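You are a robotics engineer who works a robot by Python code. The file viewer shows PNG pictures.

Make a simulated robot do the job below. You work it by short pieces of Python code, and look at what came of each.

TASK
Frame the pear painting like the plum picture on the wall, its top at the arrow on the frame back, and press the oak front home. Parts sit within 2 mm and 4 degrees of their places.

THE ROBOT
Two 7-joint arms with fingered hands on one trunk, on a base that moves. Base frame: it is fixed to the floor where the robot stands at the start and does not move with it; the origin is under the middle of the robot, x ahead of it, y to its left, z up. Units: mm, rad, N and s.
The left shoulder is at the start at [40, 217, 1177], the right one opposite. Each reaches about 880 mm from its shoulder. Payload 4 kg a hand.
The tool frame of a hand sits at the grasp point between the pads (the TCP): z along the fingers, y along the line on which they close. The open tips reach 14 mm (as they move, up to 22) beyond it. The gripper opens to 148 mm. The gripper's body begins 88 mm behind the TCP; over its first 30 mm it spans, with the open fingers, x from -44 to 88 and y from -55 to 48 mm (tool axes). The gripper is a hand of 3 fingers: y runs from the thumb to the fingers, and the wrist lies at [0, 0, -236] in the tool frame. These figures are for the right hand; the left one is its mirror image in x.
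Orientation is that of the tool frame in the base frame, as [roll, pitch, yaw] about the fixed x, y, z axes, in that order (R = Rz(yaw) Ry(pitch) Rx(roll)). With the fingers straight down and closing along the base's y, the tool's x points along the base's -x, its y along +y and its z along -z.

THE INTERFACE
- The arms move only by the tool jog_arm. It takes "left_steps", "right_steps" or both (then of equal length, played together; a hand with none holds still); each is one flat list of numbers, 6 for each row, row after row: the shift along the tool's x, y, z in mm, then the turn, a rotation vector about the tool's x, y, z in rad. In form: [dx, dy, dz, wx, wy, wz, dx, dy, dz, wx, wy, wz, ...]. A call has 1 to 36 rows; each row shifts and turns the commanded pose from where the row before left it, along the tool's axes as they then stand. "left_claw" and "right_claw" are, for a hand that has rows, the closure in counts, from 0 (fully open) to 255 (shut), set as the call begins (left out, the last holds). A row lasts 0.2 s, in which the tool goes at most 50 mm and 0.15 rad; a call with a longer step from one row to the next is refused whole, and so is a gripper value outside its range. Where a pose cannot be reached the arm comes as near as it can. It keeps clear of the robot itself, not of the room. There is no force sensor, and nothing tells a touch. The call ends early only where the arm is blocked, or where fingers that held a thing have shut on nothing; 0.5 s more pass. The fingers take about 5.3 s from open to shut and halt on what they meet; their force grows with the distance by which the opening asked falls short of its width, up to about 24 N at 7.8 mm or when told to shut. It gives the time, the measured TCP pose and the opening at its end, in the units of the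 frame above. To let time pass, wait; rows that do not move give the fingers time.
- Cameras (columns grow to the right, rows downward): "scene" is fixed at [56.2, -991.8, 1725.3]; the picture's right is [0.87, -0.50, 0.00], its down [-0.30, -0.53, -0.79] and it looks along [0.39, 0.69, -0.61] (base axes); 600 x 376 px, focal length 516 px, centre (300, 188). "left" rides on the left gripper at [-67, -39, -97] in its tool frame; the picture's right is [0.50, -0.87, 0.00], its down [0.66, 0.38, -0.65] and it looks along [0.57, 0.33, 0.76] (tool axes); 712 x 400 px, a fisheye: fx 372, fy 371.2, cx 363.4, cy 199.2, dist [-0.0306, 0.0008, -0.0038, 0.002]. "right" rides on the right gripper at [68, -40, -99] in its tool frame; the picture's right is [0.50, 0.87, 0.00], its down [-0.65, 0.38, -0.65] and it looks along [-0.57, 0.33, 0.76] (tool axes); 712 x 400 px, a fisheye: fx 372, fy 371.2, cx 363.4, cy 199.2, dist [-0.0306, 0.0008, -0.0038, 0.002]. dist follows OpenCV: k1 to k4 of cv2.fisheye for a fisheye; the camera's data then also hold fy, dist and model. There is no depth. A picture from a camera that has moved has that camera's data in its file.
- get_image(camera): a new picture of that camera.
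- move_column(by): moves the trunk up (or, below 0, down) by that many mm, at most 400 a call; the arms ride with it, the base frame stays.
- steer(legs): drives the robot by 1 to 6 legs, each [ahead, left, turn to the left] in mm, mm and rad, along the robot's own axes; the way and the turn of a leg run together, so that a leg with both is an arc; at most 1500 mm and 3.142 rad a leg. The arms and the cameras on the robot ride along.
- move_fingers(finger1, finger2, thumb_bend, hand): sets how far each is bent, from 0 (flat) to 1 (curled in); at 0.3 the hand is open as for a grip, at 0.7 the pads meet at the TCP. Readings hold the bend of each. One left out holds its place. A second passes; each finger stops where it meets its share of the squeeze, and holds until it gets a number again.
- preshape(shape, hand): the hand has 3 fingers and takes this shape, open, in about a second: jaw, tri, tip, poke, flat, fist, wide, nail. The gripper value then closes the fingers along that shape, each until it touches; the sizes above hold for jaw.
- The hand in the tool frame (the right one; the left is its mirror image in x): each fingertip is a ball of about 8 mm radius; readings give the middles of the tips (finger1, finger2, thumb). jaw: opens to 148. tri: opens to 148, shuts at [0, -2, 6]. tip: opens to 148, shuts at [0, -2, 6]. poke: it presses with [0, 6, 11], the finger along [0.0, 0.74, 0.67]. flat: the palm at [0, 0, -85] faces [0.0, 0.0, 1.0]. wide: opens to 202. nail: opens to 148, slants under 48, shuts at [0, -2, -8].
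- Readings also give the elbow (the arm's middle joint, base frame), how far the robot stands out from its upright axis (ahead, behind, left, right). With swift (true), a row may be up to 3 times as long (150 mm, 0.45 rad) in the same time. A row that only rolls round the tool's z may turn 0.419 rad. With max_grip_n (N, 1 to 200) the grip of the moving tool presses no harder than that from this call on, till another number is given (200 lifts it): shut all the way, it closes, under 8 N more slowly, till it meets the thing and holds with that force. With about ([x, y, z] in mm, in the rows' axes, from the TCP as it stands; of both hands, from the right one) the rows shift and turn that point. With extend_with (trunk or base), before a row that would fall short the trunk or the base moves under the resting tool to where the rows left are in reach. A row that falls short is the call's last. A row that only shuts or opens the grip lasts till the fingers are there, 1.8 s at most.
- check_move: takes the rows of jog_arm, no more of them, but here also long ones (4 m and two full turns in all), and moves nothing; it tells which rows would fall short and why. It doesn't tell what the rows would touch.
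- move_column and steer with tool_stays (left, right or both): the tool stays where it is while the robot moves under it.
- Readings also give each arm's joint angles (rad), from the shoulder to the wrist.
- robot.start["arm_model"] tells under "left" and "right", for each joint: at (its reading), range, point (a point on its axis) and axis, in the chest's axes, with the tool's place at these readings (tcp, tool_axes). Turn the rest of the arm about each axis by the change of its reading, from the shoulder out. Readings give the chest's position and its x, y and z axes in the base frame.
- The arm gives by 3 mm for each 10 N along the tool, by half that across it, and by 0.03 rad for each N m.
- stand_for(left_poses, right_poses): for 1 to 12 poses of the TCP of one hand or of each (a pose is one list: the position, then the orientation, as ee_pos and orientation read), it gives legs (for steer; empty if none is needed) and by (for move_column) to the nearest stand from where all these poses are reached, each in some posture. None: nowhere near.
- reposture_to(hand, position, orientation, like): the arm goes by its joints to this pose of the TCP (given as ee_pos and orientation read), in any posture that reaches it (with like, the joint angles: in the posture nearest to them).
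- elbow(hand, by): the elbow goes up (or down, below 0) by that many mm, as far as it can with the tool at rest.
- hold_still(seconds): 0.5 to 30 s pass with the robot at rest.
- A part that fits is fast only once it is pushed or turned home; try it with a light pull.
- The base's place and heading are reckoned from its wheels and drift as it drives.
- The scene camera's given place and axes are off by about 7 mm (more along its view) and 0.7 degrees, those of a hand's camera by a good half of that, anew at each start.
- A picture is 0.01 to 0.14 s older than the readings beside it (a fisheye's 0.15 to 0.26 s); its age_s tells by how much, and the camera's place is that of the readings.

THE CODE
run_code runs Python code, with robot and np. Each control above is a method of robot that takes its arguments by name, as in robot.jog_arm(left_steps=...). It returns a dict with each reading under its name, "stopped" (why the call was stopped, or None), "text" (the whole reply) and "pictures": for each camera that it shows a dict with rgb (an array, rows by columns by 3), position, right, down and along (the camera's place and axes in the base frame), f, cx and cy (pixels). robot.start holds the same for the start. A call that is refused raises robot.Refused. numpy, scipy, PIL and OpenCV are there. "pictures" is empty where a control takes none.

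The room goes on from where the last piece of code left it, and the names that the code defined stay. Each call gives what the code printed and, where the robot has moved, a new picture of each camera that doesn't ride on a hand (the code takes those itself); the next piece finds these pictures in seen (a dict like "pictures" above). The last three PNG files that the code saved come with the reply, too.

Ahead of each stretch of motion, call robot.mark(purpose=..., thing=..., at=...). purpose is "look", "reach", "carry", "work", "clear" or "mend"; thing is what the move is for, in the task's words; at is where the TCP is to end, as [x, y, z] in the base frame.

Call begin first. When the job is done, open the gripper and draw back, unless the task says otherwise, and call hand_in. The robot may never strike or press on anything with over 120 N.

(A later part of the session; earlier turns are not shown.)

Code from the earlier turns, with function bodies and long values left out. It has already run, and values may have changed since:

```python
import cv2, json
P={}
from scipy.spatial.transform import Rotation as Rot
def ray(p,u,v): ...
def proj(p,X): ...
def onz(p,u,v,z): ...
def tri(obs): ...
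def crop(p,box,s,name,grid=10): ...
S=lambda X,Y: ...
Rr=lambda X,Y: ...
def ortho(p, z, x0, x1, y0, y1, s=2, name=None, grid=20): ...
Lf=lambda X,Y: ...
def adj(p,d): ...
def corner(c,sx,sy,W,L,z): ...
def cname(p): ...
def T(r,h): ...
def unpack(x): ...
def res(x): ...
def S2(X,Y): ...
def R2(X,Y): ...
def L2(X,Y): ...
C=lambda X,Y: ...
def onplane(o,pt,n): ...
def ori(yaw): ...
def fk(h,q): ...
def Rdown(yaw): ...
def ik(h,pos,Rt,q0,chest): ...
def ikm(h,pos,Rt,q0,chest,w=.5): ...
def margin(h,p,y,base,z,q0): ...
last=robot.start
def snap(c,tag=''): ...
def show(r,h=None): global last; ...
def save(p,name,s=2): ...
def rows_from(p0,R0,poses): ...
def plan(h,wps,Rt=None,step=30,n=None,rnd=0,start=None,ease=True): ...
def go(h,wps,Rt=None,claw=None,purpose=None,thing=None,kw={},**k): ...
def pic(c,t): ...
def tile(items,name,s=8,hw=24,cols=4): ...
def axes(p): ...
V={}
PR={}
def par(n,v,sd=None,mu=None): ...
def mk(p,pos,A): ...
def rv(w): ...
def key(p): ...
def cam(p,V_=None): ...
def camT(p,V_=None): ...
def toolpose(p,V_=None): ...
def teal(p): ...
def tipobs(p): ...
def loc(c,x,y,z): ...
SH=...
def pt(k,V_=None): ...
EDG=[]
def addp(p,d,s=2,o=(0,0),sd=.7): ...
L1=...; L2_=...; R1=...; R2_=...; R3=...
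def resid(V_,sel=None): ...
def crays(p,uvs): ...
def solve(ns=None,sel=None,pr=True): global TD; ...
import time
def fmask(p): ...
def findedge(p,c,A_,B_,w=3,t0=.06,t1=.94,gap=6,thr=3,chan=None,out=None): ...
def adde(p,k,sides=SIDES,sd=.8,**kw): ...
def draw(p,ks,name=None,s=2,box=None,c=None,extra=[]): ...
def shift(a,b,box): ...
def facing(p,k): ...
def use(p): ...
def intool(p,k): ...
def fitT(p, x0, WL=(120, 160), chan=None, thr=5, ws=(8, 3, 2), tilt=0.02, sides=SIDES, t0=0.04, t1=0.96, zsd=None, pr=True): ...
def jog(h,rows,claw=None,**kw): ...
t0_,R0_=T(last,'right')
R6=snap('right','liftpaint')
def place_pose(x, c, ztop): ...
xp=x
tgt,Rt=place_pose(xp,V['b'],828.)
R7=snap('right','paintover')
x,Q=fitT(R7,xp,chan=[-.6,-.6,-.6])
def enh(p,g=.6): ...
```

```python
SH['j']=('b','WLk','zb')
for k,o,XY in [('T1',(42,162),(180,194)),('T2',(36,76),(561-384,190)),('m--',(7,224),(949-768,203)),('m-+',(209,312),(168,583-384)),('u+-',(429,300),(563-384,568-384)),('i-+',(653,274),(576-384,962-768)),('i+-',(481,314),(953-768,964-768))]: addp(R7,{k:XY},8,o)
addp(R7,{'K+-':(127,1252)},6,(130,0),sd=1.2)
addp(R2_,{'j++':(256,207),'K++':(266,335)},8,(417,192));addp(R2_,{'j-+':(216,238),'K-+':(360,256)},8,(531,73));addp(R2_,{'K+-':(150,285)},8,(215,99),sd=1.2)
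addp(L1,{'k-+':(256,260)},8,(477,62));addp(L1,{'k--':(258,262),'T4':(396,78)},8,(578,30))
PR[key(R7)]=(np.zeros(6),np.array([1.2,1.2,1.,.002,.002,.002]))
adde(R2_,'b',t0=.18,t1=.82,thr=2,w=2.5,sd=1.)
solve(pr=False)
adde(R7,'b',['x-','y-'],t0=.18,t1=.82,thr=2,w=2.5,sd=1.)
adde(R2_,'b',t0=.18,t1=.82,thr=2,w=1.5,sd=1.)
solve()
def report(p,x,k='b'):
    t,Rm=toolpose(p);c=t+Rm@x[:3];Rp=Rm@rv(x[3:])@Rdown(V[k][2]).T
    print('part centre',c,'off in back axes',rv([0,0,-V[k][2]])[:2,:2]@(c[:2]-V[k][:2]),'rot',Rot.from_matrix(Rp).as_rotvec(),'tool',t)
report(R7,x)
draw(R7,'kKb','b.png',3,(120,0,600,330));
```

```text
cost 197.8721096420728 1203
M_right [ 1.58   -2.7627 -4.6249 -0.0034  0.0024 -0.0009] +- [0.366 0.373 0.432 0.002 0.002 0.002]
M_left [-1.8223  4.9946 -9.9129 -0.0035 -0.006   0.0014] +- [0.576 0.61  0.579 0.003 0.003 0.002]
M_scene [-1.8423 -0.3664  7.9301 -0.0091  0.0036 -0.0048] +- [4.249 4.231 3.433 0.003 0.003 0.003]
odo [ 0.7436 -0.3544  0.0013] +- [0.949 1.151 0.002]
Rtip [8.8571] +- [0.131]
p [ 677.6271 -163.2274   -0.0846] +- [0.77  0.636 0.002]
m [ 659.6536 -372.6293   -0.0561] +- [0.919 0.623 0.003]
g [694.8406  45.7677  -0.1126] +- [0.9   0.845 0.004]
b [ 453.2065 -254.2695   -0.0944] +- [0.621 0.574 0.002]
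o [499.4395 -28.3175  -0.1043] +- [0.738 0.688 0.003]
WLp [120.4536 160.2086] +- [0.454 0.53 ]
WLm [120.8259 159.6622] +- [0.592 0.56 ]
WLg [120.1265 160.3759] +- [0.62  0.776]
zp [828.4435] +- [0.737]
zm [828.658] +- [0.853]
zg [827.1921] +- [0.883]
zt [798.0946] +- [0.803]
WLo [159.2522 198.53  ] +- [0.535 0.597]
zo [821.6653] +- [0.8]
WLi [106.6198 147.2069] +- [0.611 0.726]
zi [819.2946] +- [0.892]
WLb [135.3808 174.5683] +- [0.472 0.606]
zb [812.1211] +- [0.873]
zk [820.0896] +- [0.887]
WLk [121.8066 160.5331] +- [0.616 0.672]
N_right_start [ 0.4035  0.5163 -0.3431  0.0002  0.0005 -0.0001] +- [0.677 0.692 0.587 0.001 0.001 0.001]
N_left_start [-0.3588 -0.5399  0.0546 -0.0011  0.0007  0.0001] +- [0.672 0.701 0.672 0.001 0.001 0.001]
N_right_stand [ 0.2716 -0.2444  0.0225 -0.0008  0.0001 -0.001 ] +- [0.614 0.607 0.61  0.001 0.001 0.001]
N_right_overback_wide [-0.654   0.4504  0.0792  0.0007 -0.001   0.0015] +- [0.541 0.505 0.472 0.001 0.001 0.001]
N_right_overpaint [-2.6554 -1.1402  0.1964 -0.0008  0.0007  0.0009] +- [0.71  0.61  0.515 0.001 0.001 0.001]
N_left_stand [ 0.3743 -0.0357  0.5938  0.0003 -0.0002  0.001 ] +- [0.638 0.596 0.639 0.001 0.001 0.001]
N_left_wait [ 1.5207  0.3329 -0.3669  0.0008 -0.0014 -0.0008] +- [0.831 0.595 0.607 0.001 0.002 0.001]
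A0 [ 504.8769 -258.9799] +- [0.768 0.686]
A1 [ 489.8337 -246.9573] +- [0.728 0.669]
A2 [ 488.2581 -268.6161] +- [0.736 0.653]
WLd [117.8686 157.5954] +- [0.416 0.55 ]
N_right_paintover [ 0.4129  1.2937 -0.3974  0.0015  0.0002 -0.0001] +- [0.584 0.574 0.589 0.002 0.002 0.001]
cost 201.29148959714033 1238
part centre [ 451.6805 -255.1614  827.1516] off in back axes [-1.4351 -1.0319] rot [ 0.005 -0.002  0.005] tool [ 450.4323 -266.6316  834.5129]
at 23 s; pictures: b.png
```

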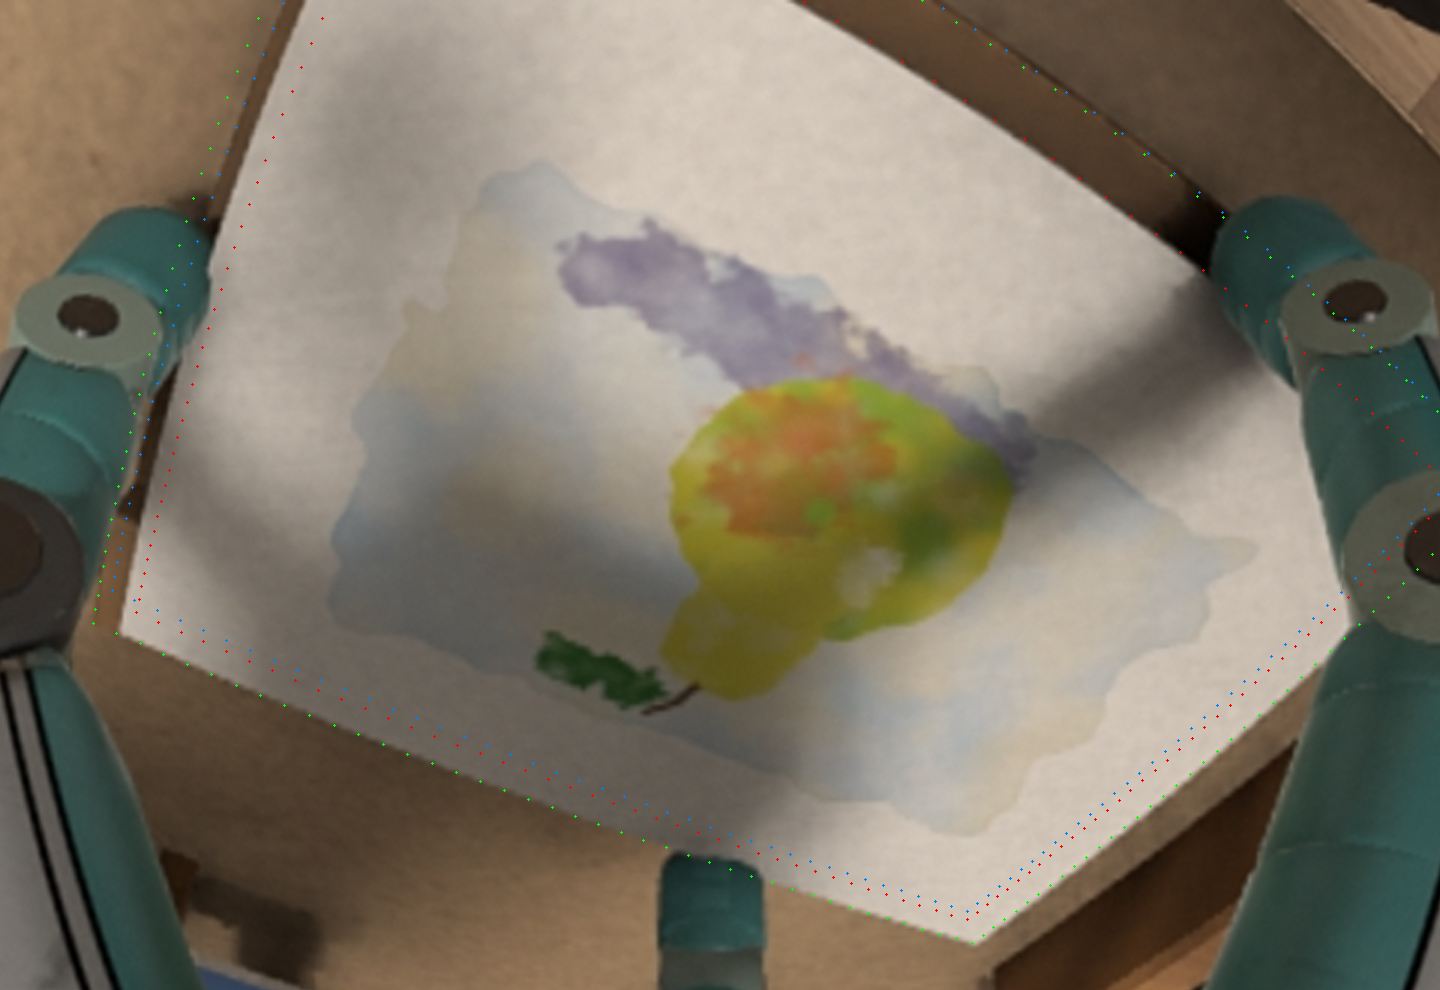

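```python
def correct(h,p,x,ztop,thing,n=2,k='b',off=(0,0),purpose='carry',extra=[]):
    t,Rm=toolpose(p);c=V[k].copy();c[:2]+=off
    tg_,Rt=place_pose(x,c,ztop)
    rows=plan(h,[tg_],Rt,n=n,start=(t,Rm),ease=False);print(np.round(rows,4))
    robot.mark(purpose=purpose,thing=thing,at=[float(v) for v in tg_-[0,0,sum(e[2] for e in extra)]])
    return jog(h,list(rows)+list(np.ravel(extra)))
def locate(p,items,sd=(1.2,1.2,1.,.002,.002,.002),ws=(4,2)):
    use(p);PR[key(p)]=(np.zeros(6),np.array(sd))
    for w in ws:
        for k,sides,kw in items: adde(p,k,sides,w=w,**kw)
        solve([key(p)],sel=lambda q:q is p,pr=(w==ws[-1]))
    print([(e[1],e[2],len(e[3])) for e in EDG if e[0] is p])
xp=x
r=correct('right',R7,xp,824.,'pear painting')
R8=snap('right','paintover2')
x,Q=fitT(R8,xp,chan=[-.6,-.6,-.6])
itemsR=[('b',['x-','y-'],dict(t0=.18,t1=.82,thr=2,sd=1.)),('u',['y-'],dict(thr=4,chan=[.6,.6,.6],sd=2.)),('m',['x-','y+','y-'],dict(chan=[1,0,-1],thr=5,sd=2.))]
locate(R8,itemsR);report(R8,x)
draw(R8,'kKbum','b.png');
```

```text
[-0.6906  0.5337  1.5482  0.0026  0.0007  0.0025 -0.6904  0.5394  1.5463  0.0026  0.0007  0.0025]
stopped None t 23.6
right [452.4, -265.5, 831.6] [-3.135, 0.003, 3.042] gap 136.6 [0.34, 0.34, 0.33] [[65.9, 37.6, 6.0], [-64.6, 36.4, 6.8], [-0.6, -75.1, 6.5]] q [1.276, 0.672, -1.616, 2.248, -2.501, 1.876, 2.656]
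base [95.5, -121.3, -0.002] [97.2, -120.4, 1177.2]
fit [-0.242  11.601   7.4079 -0.0055  0.0015 -0.0015] [38, 21, 12, 19] med 0.12
cost 37.77370952789059 184
N_right_paintover2 [-0.5097  1.3488 -1.2095  0.0018  0.0012 -0.0011] +- [0.231 0.3   0.431 0.002 0.002 0.001]
cost 34.40673174928739 198
[('b--', 'b-+', 21), ('b--', 'b+-', 15), ('u--', 'u+-', 16), ('m--', 'm-+', 16), ('m-+', 'm++', 8), ('m--', 'm+-', 13)]
part centre [ 453.8847 -253.4223  823.5287] off in back axes [0.5953 0.9074] rot [-0.003  -0.0025 -0.0036] tool [ 452.4657 -264.8773  831.0313]
at 24 s; pictures: scene, b.png
```

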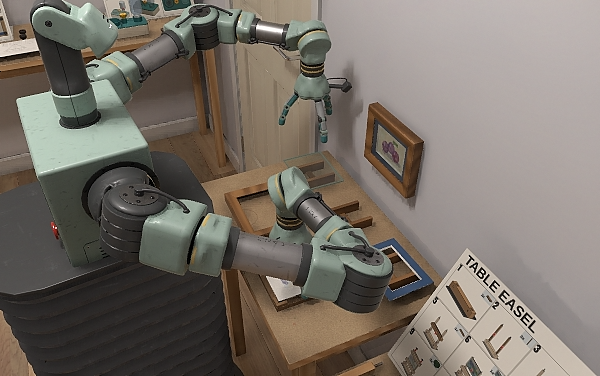

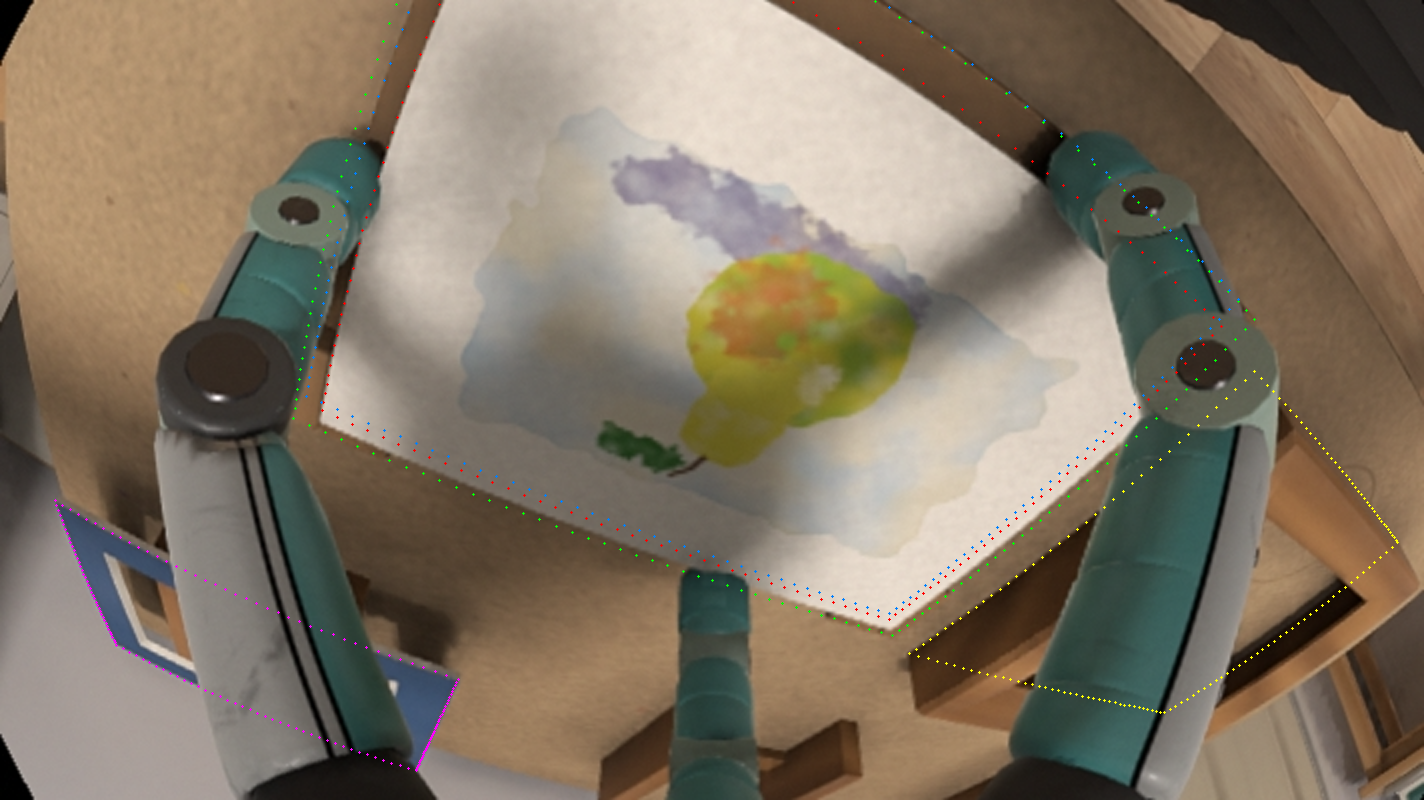

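```python
R8b=snap('right','paintover3')
print(shift(R8,R8b,(10,20,120,150)),shift(R8,R8b,(385,330,490,395)),R8['position'],R8b['position'])
x,Q=fitT(R8b,xp,chan=[-.6,-.6,-.6]);locate(R8b,itemsR);report(R8b,x)
```

```text
[0.0127 0.0074] [-0.0028  0.002 ] [ 381.1 -297.5  931.5] [ 381.1 -297.5  931.5]
fit [-0.2401 11.6053  7.4119 -0.0056  0.0016 -0.0017] [38, 21, 12, 19] med 0.11
cost 38.02378257718913 190
N_right_paintover3 [-0.4767  1.3177 -1.2052  0.0018  0.0011 -0.001 ] +- [0.231 0.3   0.43  0.002 0.002 0.001]
cost 38.80809917878108 204
[('b--', 'b-+', 21), ('b--', 'b+-', 15), ('u--', 'u+-', 16), ('m--', 'm-+', 16), ('m-+', 'm++', 8), ('m--', 'm+-', 13)]
part centre [ 453.9138 -253.4378  823.5316] off in back axes [0.6257 0.8947] rot [-0.0029 -0.0024 -0.0032] tool [ 452.4973 -264.8976  831.0379]
at 24 s; pictures: none, as the robot has not moved
```

```python
def correct(h,p,x,ztop,thing,n=2,k='b',gain=1.,purpose='carry',extra=[]):
    t,Rm=toolpose(p);tg_,Rt=place_pose(x,V[k],ztop)
    tg_[:2]=t[:2]+gain*(tg_[:2]-t[:2]);Rt=Rm@rv(gain*Rot.from_matrix(Rm.T@Rt).as_rotvec())
    rows=plan(h,[tg_],Rt,n=n,start=(t,Rm),ease=False);print(np.round(rows,4))
    robot.mark(purpose=purpose,thing=thing,at=[float(v) for v in tg_-[0,0,sum(e[2] for e in extra)]])
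    return jog(h,list(rows)+list(np.ravel(extra)))
r=correct('right',R8b,x,823.2,'pear painting',n=1,gain=.7,extra=[[0,0,1,0,0,0]]*3)
R9=snap('right','paintin')
x,Q=fitT(R9,xp,chan=[-.6,-.6,-.6]);locate(R9,itemsR);report(R9,x)
draw(R9,'kKbum','b.png');save(enh(R9,.8),'c.png')
```

```text
[ 0.3963 -0.6396  0.3646 -0.0018  0.0019 -0.0023]
stopped None t 24.6
right [452.3, -265.8, 829.0] [-3.135, 0.003, 3.042] gap 136.6 [0.34, 0.34, 0.33] [[65.9, 37.6, 6.0], [-64.6, 36.4, 6.8], [-0.6, -75.1, 6.5]] q [1.271, 0.674, -1.618, 2.244, -2.503, 1.873, 2.655]
base [95.5, -121.3, -0.002] [97.2, -120.6, 1177.2]
fit [-0.2424 11.5987  7.4248 -0.0057  0.0012 -0.0016] [38, 21, 12, 19] med 0.12
cost 41.712532153565654 192
N_right_paintin [ 0.7206  1.3571  0.8079  0.0023 -0.0004  0.0001] +- [0.219 0.352 0.419 0.002 0.002 0.001]
cost 32.31352529938093 198
[('b--', 'b-+', 21), ('b--', 'b+-', 4), ('u--', 'u+-', 16), ('m--', 'm-+', 16), ('m-+', 'm++', 7), ('m--', 'm+-', 13)]
part centre [ 453.0176 -254.2131  822.6917] off in back axes [-0.1934  0.0383] rot [ 0.0003 -0.0003 -0.0027] tool [ 451.6258 -265.6907  830.1782]
at 25 s; pictures: scene, b.png, c.png
```

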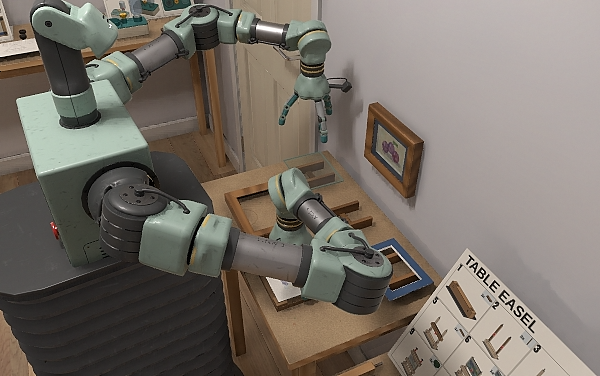

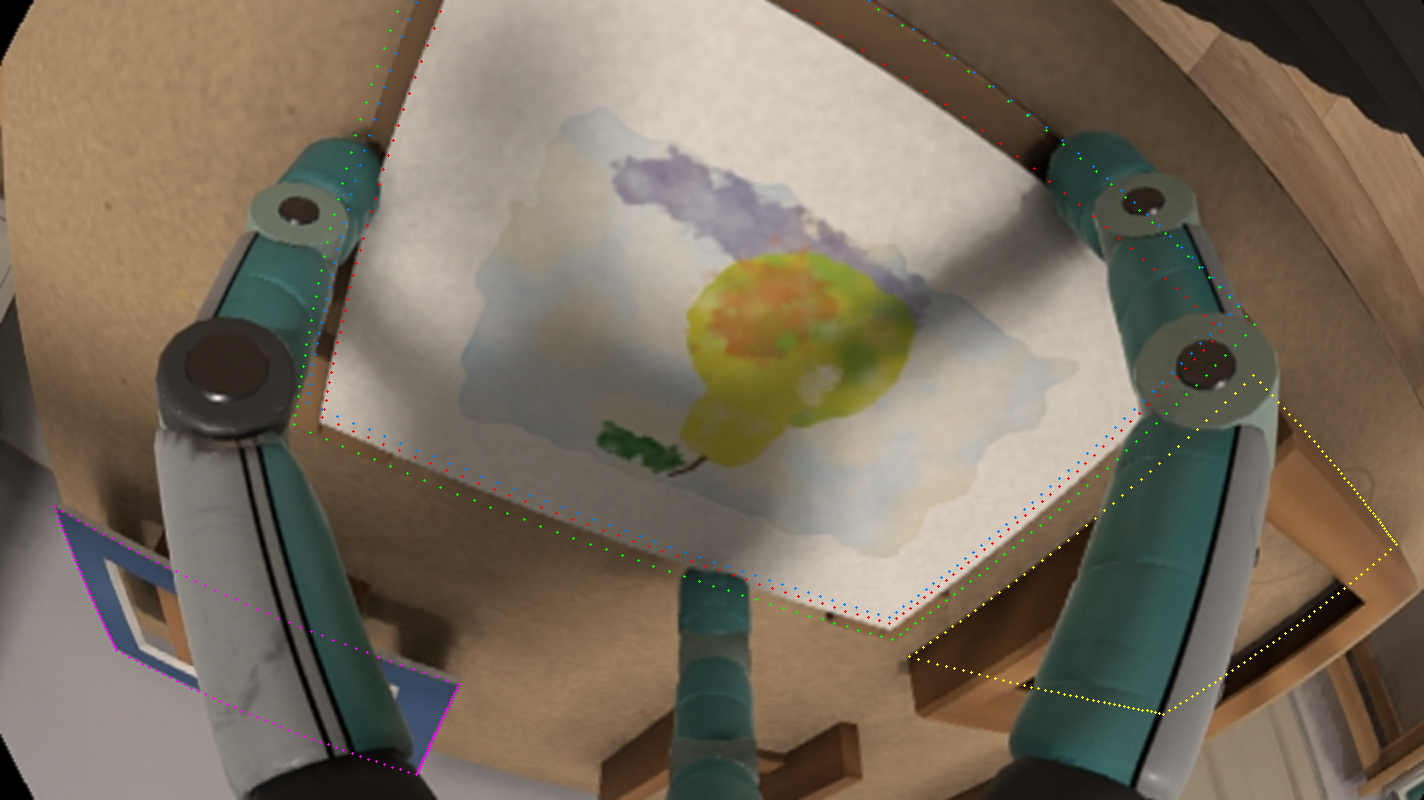

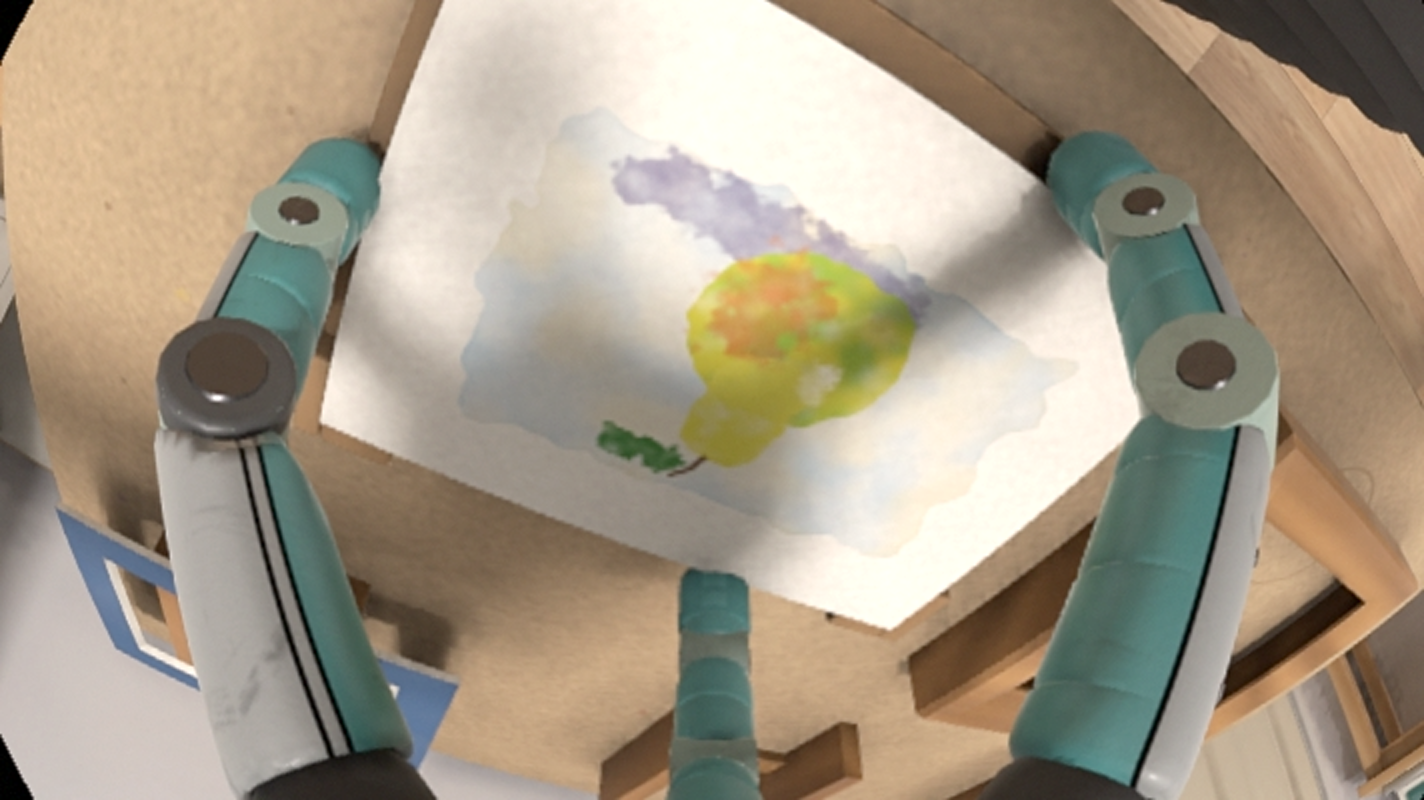

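```python
for q in ([1.281, 0.682, -1.609, 2.258, -2.491, 1.871, 2.648],[1.276, 0.672, -1.616, 2.248, -2.501, 1.876, 2.656],[1.271, 0.674, -1.618, 2.244, -2.503, 1.873, 2.655]):
    p_,Rm,_=fk('right',np.array(q));print(p_+[97.2,-120.5,1177.2],Rot.from_matrix(Rm).as_euler('xyz'))
def patch(p,c,X,z,hw,s=1.):
    g=np.arange(-hw,hw+1)*s;A_,B_=np.meshgrid(g,g,indexing='ij')
    uv=proj(c,np.stack([X[0]+A_,X[1]+B_,np.full(A_.shape,z)],-1)).astype(np.float32)
    H,W=p['rgb'].shape[:2]
    if uv[...,0].min()<2 or uv[...,0].max()>W-3 or uv[...,1].min()<2 or uv[...,1].max()>H-3: return None
    if fmask(p)[uv[...,1].astype(int),uv[...,0].astype(int)].any():return None
    if 'hp' not in p:
        gr=np.log(cv2.cvtColor(p['rgb'],cv2.COLOR_RGB2GRAY).astype(np.float32)+8);p['hp']=cv2.GaussianBlur(gr,(0,0),.7)
    im=cv2.remap(p['hp'],uv[...,0],uv[...,1],cv2.INTER_LINEAR)
    return cv2.GaussianBlur(im,(0,0),.5/s)-cv2.GaussianBlur(im,(0,0),2.5/s)
def texmatch(pa,pb,xs,ys,z,hw=20,sr=7,s=.6,th=.55):
    ca,cb=cam(pa),cam(pb);out=[]
    for x_ in xs:
        for y_ in ys:
            a_=patch(pa,ca,(x_,y_),z,hw,s)
            if a_ is None or np.abs(a_).max()>.12:continue
            b_=patch(pb,cb,(x_,y_),z,hw+sr,s)
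            if b_ is None:continue
            m=cv2.matchTemplate(b_,a_,cv2.TM_CCOEFF_NORMED);i,j=np.unravel_index(m.argmax(),m.shape)
            if m.max()<th or not(0<i<2*sr and 0<j<2*sr):continue
            H_=np.array([[m[i+1,j]+m[i-1,j]-2*m[i,j],(m[i+1,j+1]+m[i-1,j-1]-m[i+1,j-1]-m[i-1,j+1])/4],[0,m[i,j+1]+m[i,j-1]-2*m[i,j]]]);H_[1,0]=H_[0,1]
            ev=np.linalg.eigvalsh(-H_)
            if ev[0]<.3*ev[1]:continue
            d=(np.array([i,j])-sr-np.linalg.solve(H_,[(m[i+1,j]-m[i-1,j])/2,(m[i,j+1]-m[i,j-1])/2]))*s
            out.append((np.array([x_,y_,z]),d,m.max(),proj(ca,[x_,y_,z]),proj(cb,[x_+d[0],y_+d[1],z])))
    return out
for pa,pb in ((R7,R9),(R8b,R9),(R2_,R9)):
    o=texmatch(pa,pb,range(370,720,20),range(-470,-100,20),V['zt'][0]);print(len(o))
    for e in o[::max(1,len(o)//12)]:print(e[0],e[1].round(2),round(float(e[2]),2))
tile([(enh(R9,.8),proj(cam(R9),pt(k))) for k in ['k+-','k++']],'a.png',8,44,2)
```

```text
[ 450.5994 -264.7211  839.6234] [3.1398 0.0136 3.053 ]
[ 451.1143 -263.8558  835.6411] [-3.1345  0.0131  3.0445]
[ 450.9622 -264.948   833.1643] [-3.1331  0.0105  3.0418]
46
[ 430.     -310.      798.0946] [-0.82  1.33] 0.86
[ 450.     -390.      798.0946] [-0.02 -0.14] 0.93
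[ 470.     -450.      798.0946] [-0.09 -0.  ] 0.96
[ 470.     -310.      798.0946] [-2.27  1.17] 0.81
[ 470.     -250.      798.0946] [-1.89 -0.72] 0.87
[ 490.     -450.      798.0946] [-0.08  0.05] 0.97
[ 490.     -290.      798.0946] [-3.59 -0.19] 0.8
[ 490.     -210.      798.0946] [-2.17 -3.51] 0.8
[ 510.     -430.      798.0946] [-0.06  0.06] 0.92
[ 510.     -230.      798.0946] [-3.32 -1.38] 0.84
[ 530.     -430.      798.0946] [-0.04  0.02] 0.84
[ 550.     -430.      798.0946] [-0.22  0.11] 0.77
[ 570.     -270.      798.0946] [0.33 0.16] 0.68
[ 590.     -250.      798.0946] [0.28 0.34] 0.71
[ 610.     -270.      798.0946] [0.25 0.21] 0.66
[ 670.     -230.      798.0946] [0.38 0.25] 0.63
51
[ 390.     -110.      798.0946] [-0.37 -0.11] 0.79
[ 450.     -390.      798.0946] [-0.17 -0.14] 0.92
[ 470.     -430.      798.0946] [-0.18 -0.14] 0.94
[ 470.     -270.      798.0946] [-1.63 -0.97] 0.9
[ 490.     -430.      798.0946] [-0.17 -0.16] 0.96
[ 490.     -190.      798.0946] [-1.54 -1.14] 0.84
[ 510.     -310.      798.0946] [-2.24 -0.58] 0.87
[ 510.     -170.      798.0946] [-1.68 -1.33] 0.96
[ 530.     -170.      798.0946] [-1.91 -1.38] 0.92
[ 570.     -290.      798.0946] [-0.25 -0.19] 0.83
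[ 590.     -250.      798.0946] [-0.24  0.09] 0.75
[ 610.     -250.      798.0946] [-0.29 -0.01] 0.69
[ 670.     -270.      798.0946] [-1.35 -0.38] 0.67
19
[ 470.     -430.      798.0946] [-0.3   0.31] 0.84
[ 470.     -410.      798.0946] [-0.17  0.3 ] 0.87
[ 490.     -450.      798.0946] [-0.33  0.43] 0.91
[ 490.     -430.      798.0946] [-0.26  0.29] 0.87
[ 490.     -410.      798.0946] [-0.2   0.25] 0.82
[ 510.     -450.      798.0946] [-0.4   0.44] 0.91
[ 510.     -430.      798.0946] [-0.3   0.29] 0.83
[ 530.     -450.      798.0946] [-0.58  0.58] 0.91
[ 530.     -430.      798.0946] [-0.46  0.32] 0.87
[ 550.     -450.      798.0946] [-0.86  0.59] 0.86
[ 550.     -430.      798.0946] [-0.72  0.3 ] 0.86
[ 570.     -450.      798.0946] [-0.96  0.76] 0.77
[ 570.     -290.      798.0946] [-0.04 -0.03] 0.65
[ 570.     -270.      798.0946] [0.   0.17] 0.62
[ 590.     -270.      798.0946] [-0.15  0.27] 0.68
[ 590.     -250.      798.0946] [-0.06  0.34] 0.68
[ 590.     -150.      798.0946] [0.77 0.09] 0.72
[ 610.     -290.      798.0946] [-0.45  0.1 ] 0.59
[ 610.     -270.      798.0946] [-0.23 -0.02] 0.63
at 25 s; pictures: a.png
```

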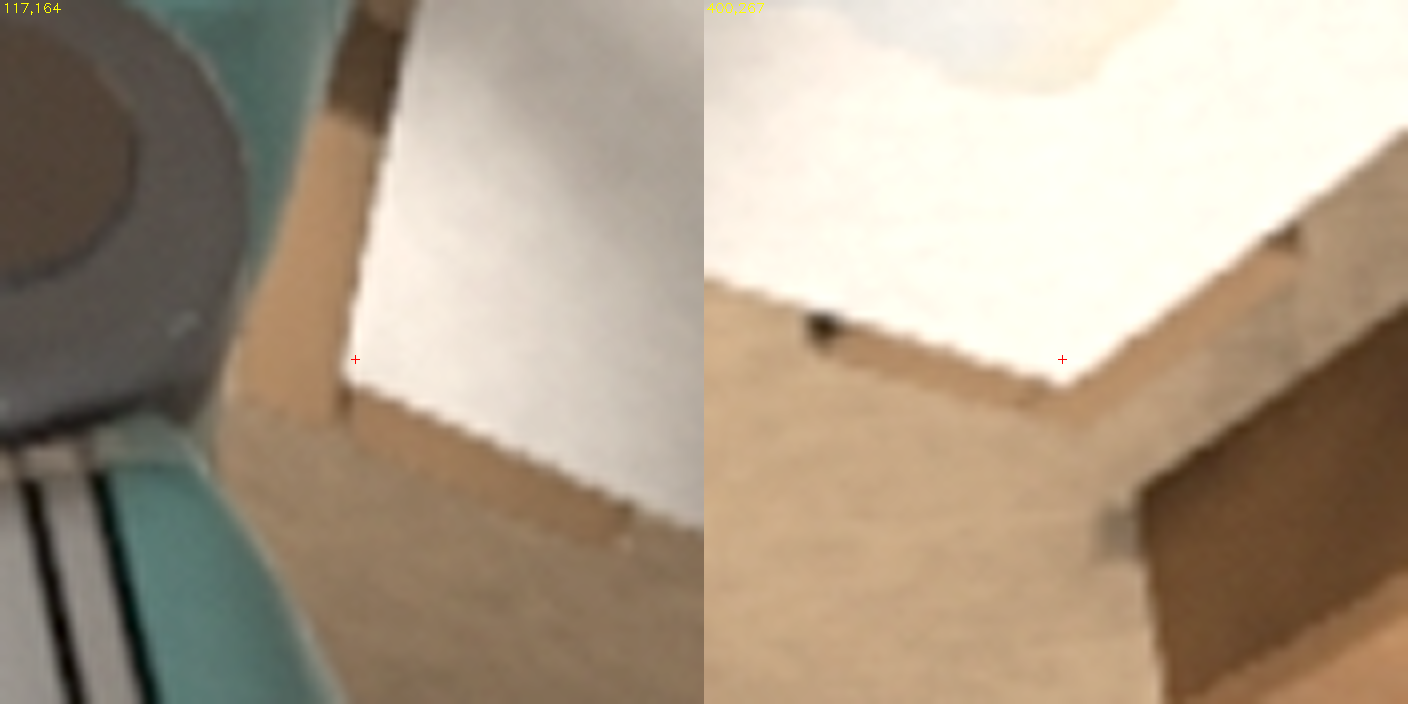

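```python
TIE=[]
def boxmask(p,boxes):
    m=np.zeros(p['rgb'].shape[:2],np.uint8);c=cam(p)
    for cc,W,L,z0,z1 in boxes:
        for z in np.linspace(z0,z1,6):
            Q=[loc(cc,sx*W/2,sy*L/2,z) for sx,sy in((-1,-1),(-1,1),(1,1),(1,-1))]
            uv=np.vstack([proj(c,Q[j]+(Q[(j+1)%4]-Q[j])*np.linspace(0,1,20)[:,None]) for j in range(4)])
            cv2.fillPoly(m,[uv.astype(np.int32)],1)
    return m>0
def occl(p):
    zt=V['zt'][0]
    B=[(V['b'],140,180,zt,822)]+([(V['o'],164,204,zt,826)] if 'o' not in p.get('gone','') else [])
    for k in 'pmg': B+=[(V[k],112,85,zt,827)]+([] if k in p.get('gone','') else [(V[k],124,164,825,829)])
    if 'held' in p:
        x,W,L,th=p['held'];t,Rm=toolpose(p);cc=t+Rm@x[:3];B.append(([cc[0],cc[1],np.arctan2(-Rm[0,1],Rm[1,1])],W+4,L+4,cc[2]-th,cc[2]+1))
    return boxmask(p,B)
def tie(pa,pb,th=.6):
    TIE[:]=[t for t in TIE if not(t[0] is pa and t[1] is pb)]
    qs=[]
    for p in (pa,pb):
        use(p);q=dict(p);q['mask']=fmask(p)|occl(p);qs.append(q)
    o=texmatch(*qs,range(370,790,16),range(-470,160,16),V['zt'][0],hw=16,th=th)
    o=[e for e in o if 393<e[0]@[.996,-.086,0]<790 and -415<e[0]@[.086,.996,0]<205]
    print('tie',pa['tag'],pb['tag'],len(o))
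    if len(o)>2:TIE.append((pa,pb,crays(pa,[e[3] for e in o]),crays(pb,[e[4] for e in o])))
if '_resid0' not in globals(): _resid0=resid
def resid(V_,sel=None):
    r=[_resid0(V_,sel)];z=V_['zt'][0]
    for pa,pb,Da,Db in TIE:
        if sel is None or sel(pa) or sel(pb):
            X=[]
            for p,D in((pa,Da),(pb,Db)):
                c=cam(p,V_);d=D@axes(c).T;X.append(c['position'][:2]+d[:,:2]*((z-c['position'][2])/d[:,2:]))
            r.append((X[0]-X[1]).ravel()/.3)
    return np.concatenate(r)
for p in (R6,R7,R8b,R9): p['gone']='p';p['held']=(xp,120,160,3)
EDG[:]=[e for e in EDG if e[0] is not R8];V.pop(key(R8));PR.pop(key(R8))
addp(R9,{'K+-':(224,398)},8,(117,164),sd=1.);addp(R9,{'K++':(1072-704,430)},8,(400,267),sd=1.)
for a_,b_ in ((R2_,R9),(R2_,R7),(R2_,R8b),(R7,R9),(R8b,R9),(R2_,R3),(P['right'],R2_),(R1,R2_),(P['right'],R1),(L1,L2_),(P['left'],L1),(L1,R2_),(L2_,R3),(L2_,R2_)): tie(a_,b_)
for k in PR:
    if k[0]=='N':PR[k]=(np.zeros(6),np.array([1,1,.8,.002,.002,.002]))
solve();report(R7,xp);report(R8b,xp);report(R9,x)
```

```text
tie overback_wide paintin 32
tie overback_wide paintover 33
tie overback_wide paintover3 34
tie paintover paintin 38
tie paintover3 paintin 46
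tie overback_wide overpaint 0
tie start overback_wide 68
tie stand overback_wide 67
tie start stand 86
tie stand wait 43
tie start stand 24
tie stand overback_wide 0
tie wait overpaint 4
tie wait overback_wide 6
M_right [ 1.5647 -2.8758 -4.5464 -0.0044  0.0029 -0.0008] +- [0.33  0.331 0.417 0.001 0.001 0.001]
M_left [-1.7298  4.5235 -9.9006 -0.0063 -0.0058  0.0012] +- [0.51  0.487 0.565 0.002 0.002 0.002]
M_scene [-1.872   0.3619  7.9826 -0.0086  0.0035 -0.0057] +- [4.251 4.212 3.361 0.003 0.003 0.003]
odo [ 0.5779 -0.8762  0.0012] +- [0.993 1.141 0.002]
Rtip [8.8574] +- [0.131]
p [ 677.3099 -163.4583   -0.0845] +- [0.669 0.632 0.002]
m [ 659.247  -372.7323   -0.0563] +- [0.791 0.627 0.003]
g [694.2956  45.2837  -0.1114] +- [0.823 0.84  0.004]
b [ 453.0672 -254.5553   -0.0944] +- [0.526 0.529 0.002]
o [499.1178 -28.849   -0.1031] +- [0.64  0.645 0.002]
WLp [120.4278 160.2185] +- [0.428 0.489]
WLm [120.5506 159.4202] +- [0.489 0.506]
WLg [119.8722 160.1631] +- [0.61  0.721]
zp [829.0047] +- [0.668]
zm [829.2853] +- [0.69]
zg [828.0368] +- [0.754]
zt [797.9973] +- [0.655]
WLo [159.0352 198.3412] +- [0.488 0.564]
zo [822.2281] +- [0.723]
WLi [106.5245 146.987 ] +- [0.622 0.72 ]
zi [819.8435] +- [0.743]
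WLb [135.4033 174.3423] +- [0.341 0.48 ]
zb [812.5196] +- [0.721]
zk [820.6694] +- [0.731]
WLk [121.5397 160.2341] +- [0.557 0.602]
N_right_start [ 0.3878  0.644  -0.8646  0.0002 -0.0001  0.0006] +- [0.883 0.907 0.552 0.001 0.001 0.002]
N_left_start [-0.321  -0.7588 -0.122  -0.0016  0.0003 -0.0001] +- [0.887 0.945 0.641 0.002 0.002 0.002]
N_right_stand [ 0.5611 -1.3472 -0.076   0.0002  0.0011 -0.0001] +- [0.683 0.708 0.594 0.001 0.001 0.001]
N_right_overback_wide [-0.937   0.08    0.139   0.0008 -0.0016  0.0013] +- [0.458 0.49  0.365 0.001 0.001 0.001]
N_right_overpaint [-2.986  -1.5684  0.7225 -0.0005  0.0009  0.0011] +- [0.646 0.627 0.478 0.001 0.002 0.001]
N_left_stand [ 0.8291 -0.7765  0.5079 -0.0002 -0.0009  0.0002] +- [0.792 0.761 0.578 0.002 0.001 0.001]
N_left_wait [ 1.4374 -0.1221 -0.1837  0.0016 -0.0004  0.001 ] +- [0.816 0.716 0.559 0.002 0.002 0.001]
A0 [ 504.7426 -259.25  ] +- [0.672 0.651]
A1 [ 489.7158 -247.258 ] +- [0.642 0.634]
A2 [ 488.1296 -268.8928] +- [0.659 0.636]
WLd [117.7373 157.4191] +- [0.313 0.412]
N_right_paintover [0.3079 1.0032 0.1632 0.0014 0.0011 0.0003] +- [0.457 0.488 0.399 0.001 0.001 0.001]
N_right_paintover3 [-0.7377  1.3684 -1.1078 -0.0012  0.001  -0.0012] +- [0.456 0.489 0.403 0.001 0.001 0.001]
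N_right_paintin [ 0.3863  1.3458  0.7012 -0.0003 -0.0021  0.0005] +- [0.455 0.489 0.399 0.001 0.001 0.001]
cost 434.38647397408624 2394
part centre [ 451.4629 -255.4217  827.6432] off in back axes [-1.5155 -1.0138] rot [ 0.005  -0.0011  0.0054] tool [ 450.2258 -266.8923  835.0058]
part centre [ 453.6045 -253.7972  823.5614] off in back axes [0.4634 0.8054] rot [-0.006  -0.002  -0.0036] tool [ 452.2581 -265.1745  831.0486]
part centre [ 452.8507 -254.4742  822.6057] off in back axes [-0.2232  0.0603] rot [-0.0022 -0.002  -0.0024] tool [ 451.4501 -265.9332  830.119 ]
at 25 s; pictures: none, as the robot has not moved
```

```python
def locate2(p,refs,items,gone,held=None):
    p['gone']=gone
    if held is not None:p['held']=held
    use(p);PR[key(p)]=(np.zeros(6),np.array([1,1,.8,.002,.002,.002]))
    for it in range(2):
        for q in refs: tie(q,p)
        if it:
            for k,sides,kw in items: adde(p,k,sides,w=2,**kw)
        solve([key(p)],sel=lambda q:q is p,pr=bool(it))
    print([(e[1],e[2],len(e[3])) for e in EDG if e[0] is p])
R9b=snap('right','paintin2');print(R9['position'],R9b['position'],shift(R9,R9b,(10,20,120,150)),shift(R9,R9b,(385,330,490,395)))
x,Q=fitT(R9b,xp,chan=[-.6,-.6,-.6]);locate2(R9b,[R9],itemsR,'p',(xp,120,160,3));report(R9b,x)
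```

```text
[ 379.3 -298.7  928.7] [ 379.3 -298.7  928.7] [0.0108 0.0217] [ 0.0057 -0.0042]
fit [-0.2881 11.6686  7.4831 -0.0067  0.0003 -0.0019] [38, 21, 12, 19] med 0.12
tie paintin paintin2 51
cost 46.18327559701425 223
tie paintin paintin2 47
N_right_paintin2 [ 0.3996  1.3064  0.7236 -0.0001 -0.0018  0.0006] +- [0.084 0.147 0.118 0.    0.001 0.   ]
cost 40.9195955999969 303
[('b--', 'b-+', 20), ('b--', 'b+-', 15), ('u--', 'u+-', 17), ('m--', 'm-+', 16), ('m-+', 'm++', 8), ('m--', 'm+-', 12)]
part centre [ 452.8856 -254.4156  822.5606] off in back axes [-0.194  0.122] rot [-0.0011 -0.0028 -0.0019] tool [ 451.4359 -265.9409  830.1305]
at 25 s; pictures: none, as the robot has not moved
```

```python
robot.mark(purpose='carry',thing='pear painting',at=[452,-266,827])
r=jog('right',[[0,0,1,0,0,0]]*2)
R10=snap('right','paintin3')
x,Q=fitT(R10,xp,chan=[-.6,-.6,-.6]);locate2(R10,[R9],itemsR,'p',(xp,120,160,3));report(R10,x)
print('in hand shift',shift(R9,R10,(300,60,470,240)))
tile([(enh(R10,.8),proj(cam(R10),pt(k))) for k in ['k+-','k++']],'a.png',8,44,2);save(enh(R10,.8),'c.png')
```

```text
stopped None t 25.6
right [452.4, -266.1, 827.5] [-3.138, 0.002, 3.044] gap 136.3 [0.34, 0.34, 0.33] [[65.9, 37.6, 6.0], [-64.6, 36.4, 6.8], [-0.6, -75.1, 6.5]] q [1.285, 0.674, -1.635, 2.243, -2.487, 1.848, 2.665]
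base [95.5, -121.4, -0.002] [96.4, -120.9, 1175.7]
fit [-0.2575 11.5933  7.4353 -0.0076  0.0017 -0.0028] [38, 21, 12, 19] med 0.12
tie paintin paintin3 45
cost 67.41901374638124 217
tie paintin paintin3 43
N_right_paintin3 [-0.7988  1.3447  0.2434  0.0008 -0.0009  0.0008] +- [0.081 0.154 0.114 0.    0.    0.   ]
cost 62.3968805078814 297
[('b--', 'b-+', 20), ('b--', 'b+-', 13), ('u--', 'u+-', 16), ('m--', 'm-+', 16), ('m-+', 'm++', 7), ('m--', 'm+-', 12)]
part centre [ 453.1088 -253.8845  820.0944] off in back axes [-0.0219  0.6718] rot [ 0.001  -0.0004 -0.0003] tool [ 451.7129 -265.3469  827.6057]
in hand shift [-0.3241 -0.1542]
at 26 s; pictures: scene, a.png, c.png
```

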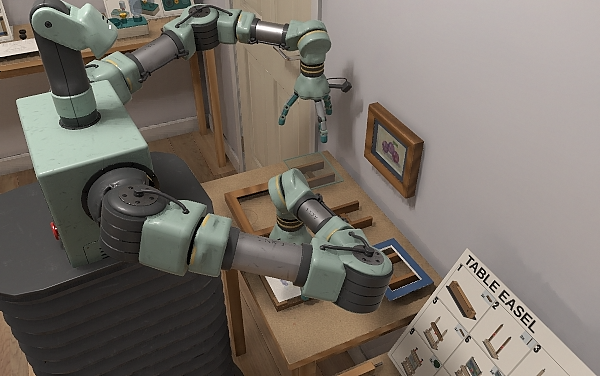

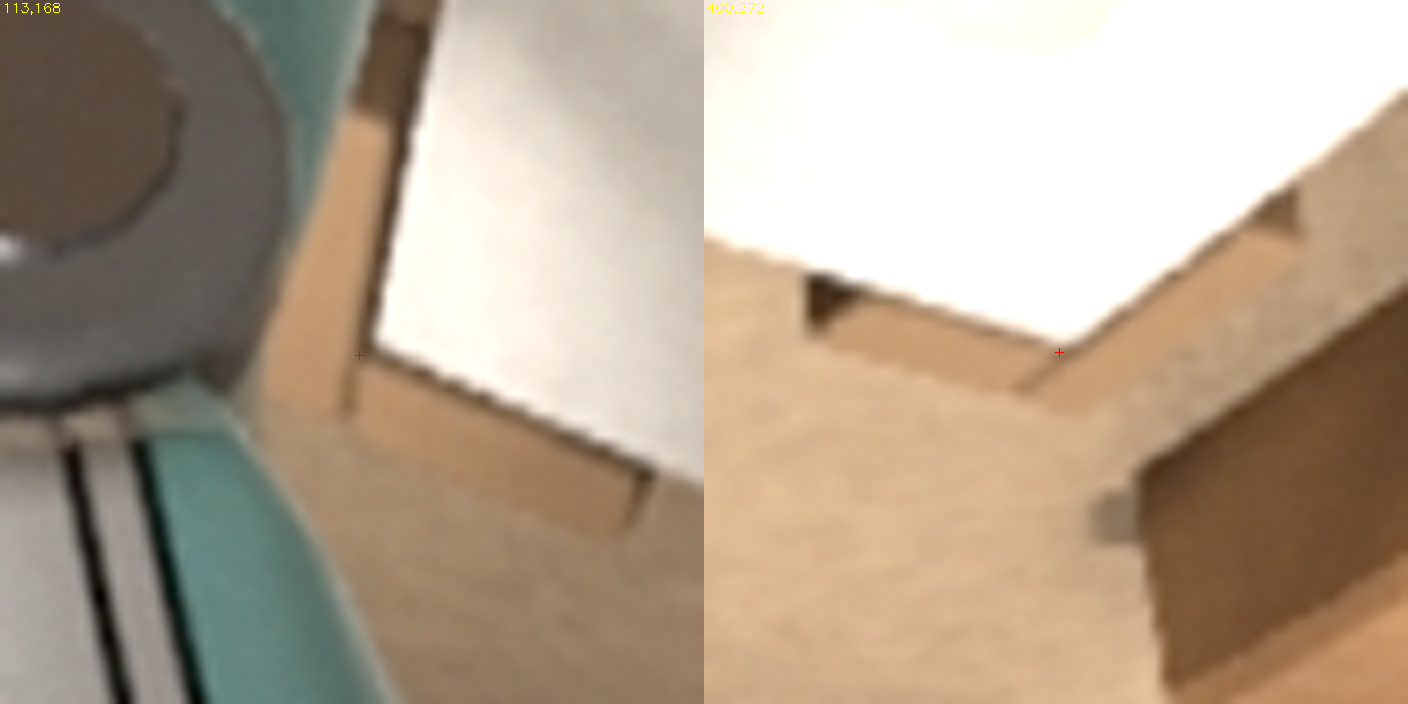

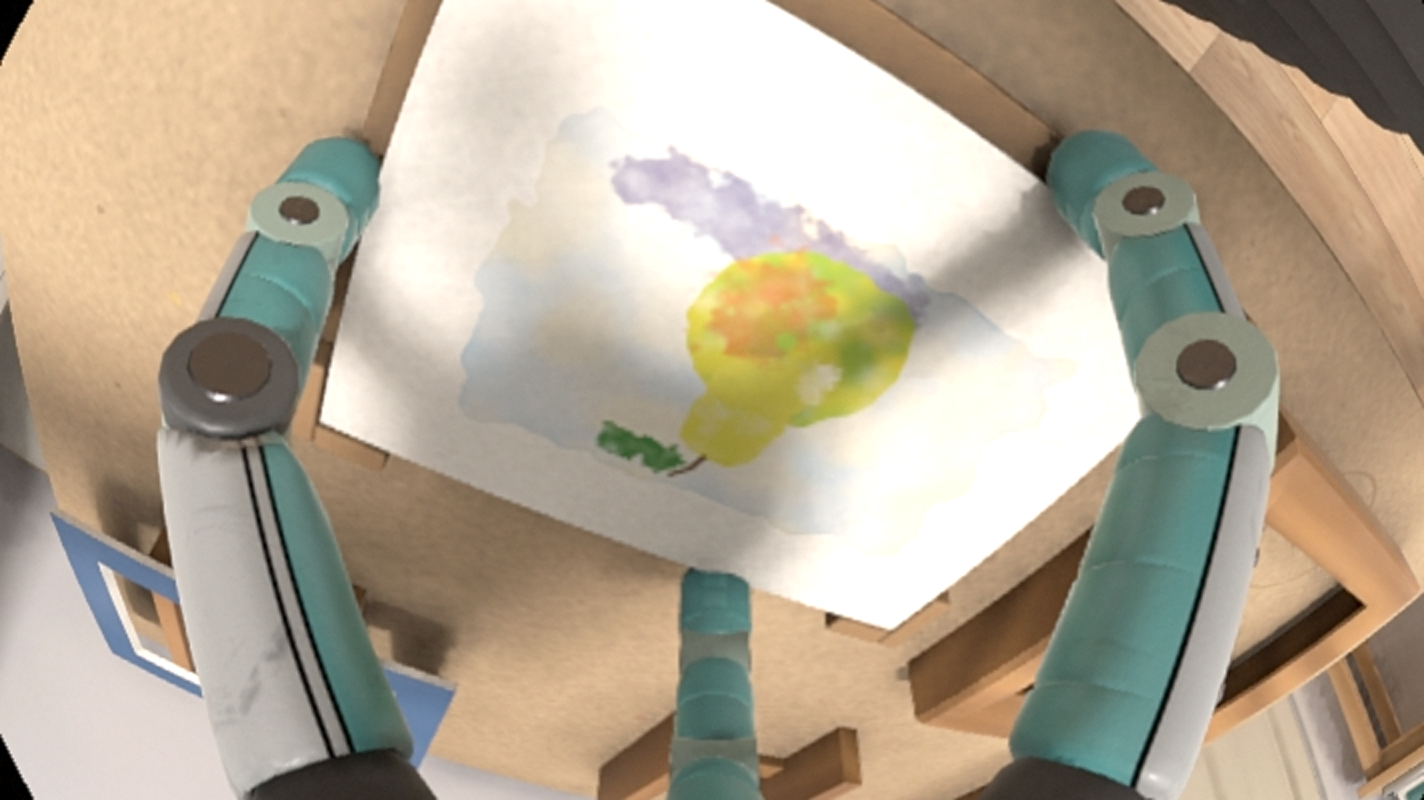

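```python
robot.mark(purpose='clear',thing='pear painting',at=[452,-266,828])
r=jog('right',[[0]*6],claw=45)
time.sleep(.5)
R11=snap('right','paintrel')
x,Q=fitT(R11,xp+[0,0,5,0,0,0],chan=[-.6,-.6,-.6]);locate2(R11,[R9,R2_],itemsR,'p');report(R11,x)
tile([(enh(R11,.8),proj(cam(R11),pt(k))) for k in ['k+-','k++']],'a.png',8,44,2);draw(R11,'kK','c.png');
```

```text
stopped None t 27.2
right [452.5, -265.0, 826.1] [-3.137, 0.004, 3.044] gap 166.7 [0.22, 0.22, 0.16] [[78.9, 45.8, -0.5], [-79.2, 46.1, 0.6], [0.2, -91.0, 0.0]] q [1.283, 0.672, -1.639, 2.243, -2.494, 1.848, 2.67]
base [95.5, -121.3, -0.002] [97.0, -120.0, 1175.9]
fit [-0.665  11.8266 10.3914 -0.0057  0.0025 -0.0035] [50, 36, 39, 28] med 0.12
tie paintin paintrel 28
tie overback_wide paintrel 22
cost 50.098025446867496 233
tie paintin paintrel 29
tie overback_wide paintrel 23
N_right_paintrel [-0.2524  0.9423  0.2512  0.0008  0.0008 -0.0008] +- [0.091 0.122 0.162 0.    0.001 0.   ]
cost 60.93458861198445 371
[('b--', 'b-+', 31), ('b--', 'b+-', 45), ('u--', 'u+-', 23), ('m--', 'm-+', 16), ('m-+', 'm++', 7), ('m--', 'm+-', 12)]
part centre [ 453.6682 -253.5372  815.4074] off in back axes [0.5023 1.0702] rot [-0.0018  0.0003 -0.001 ] tool [ 451.8212 -265.1591  825.8867]
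at 27 s; pictures: scene, a.png, c.png
```

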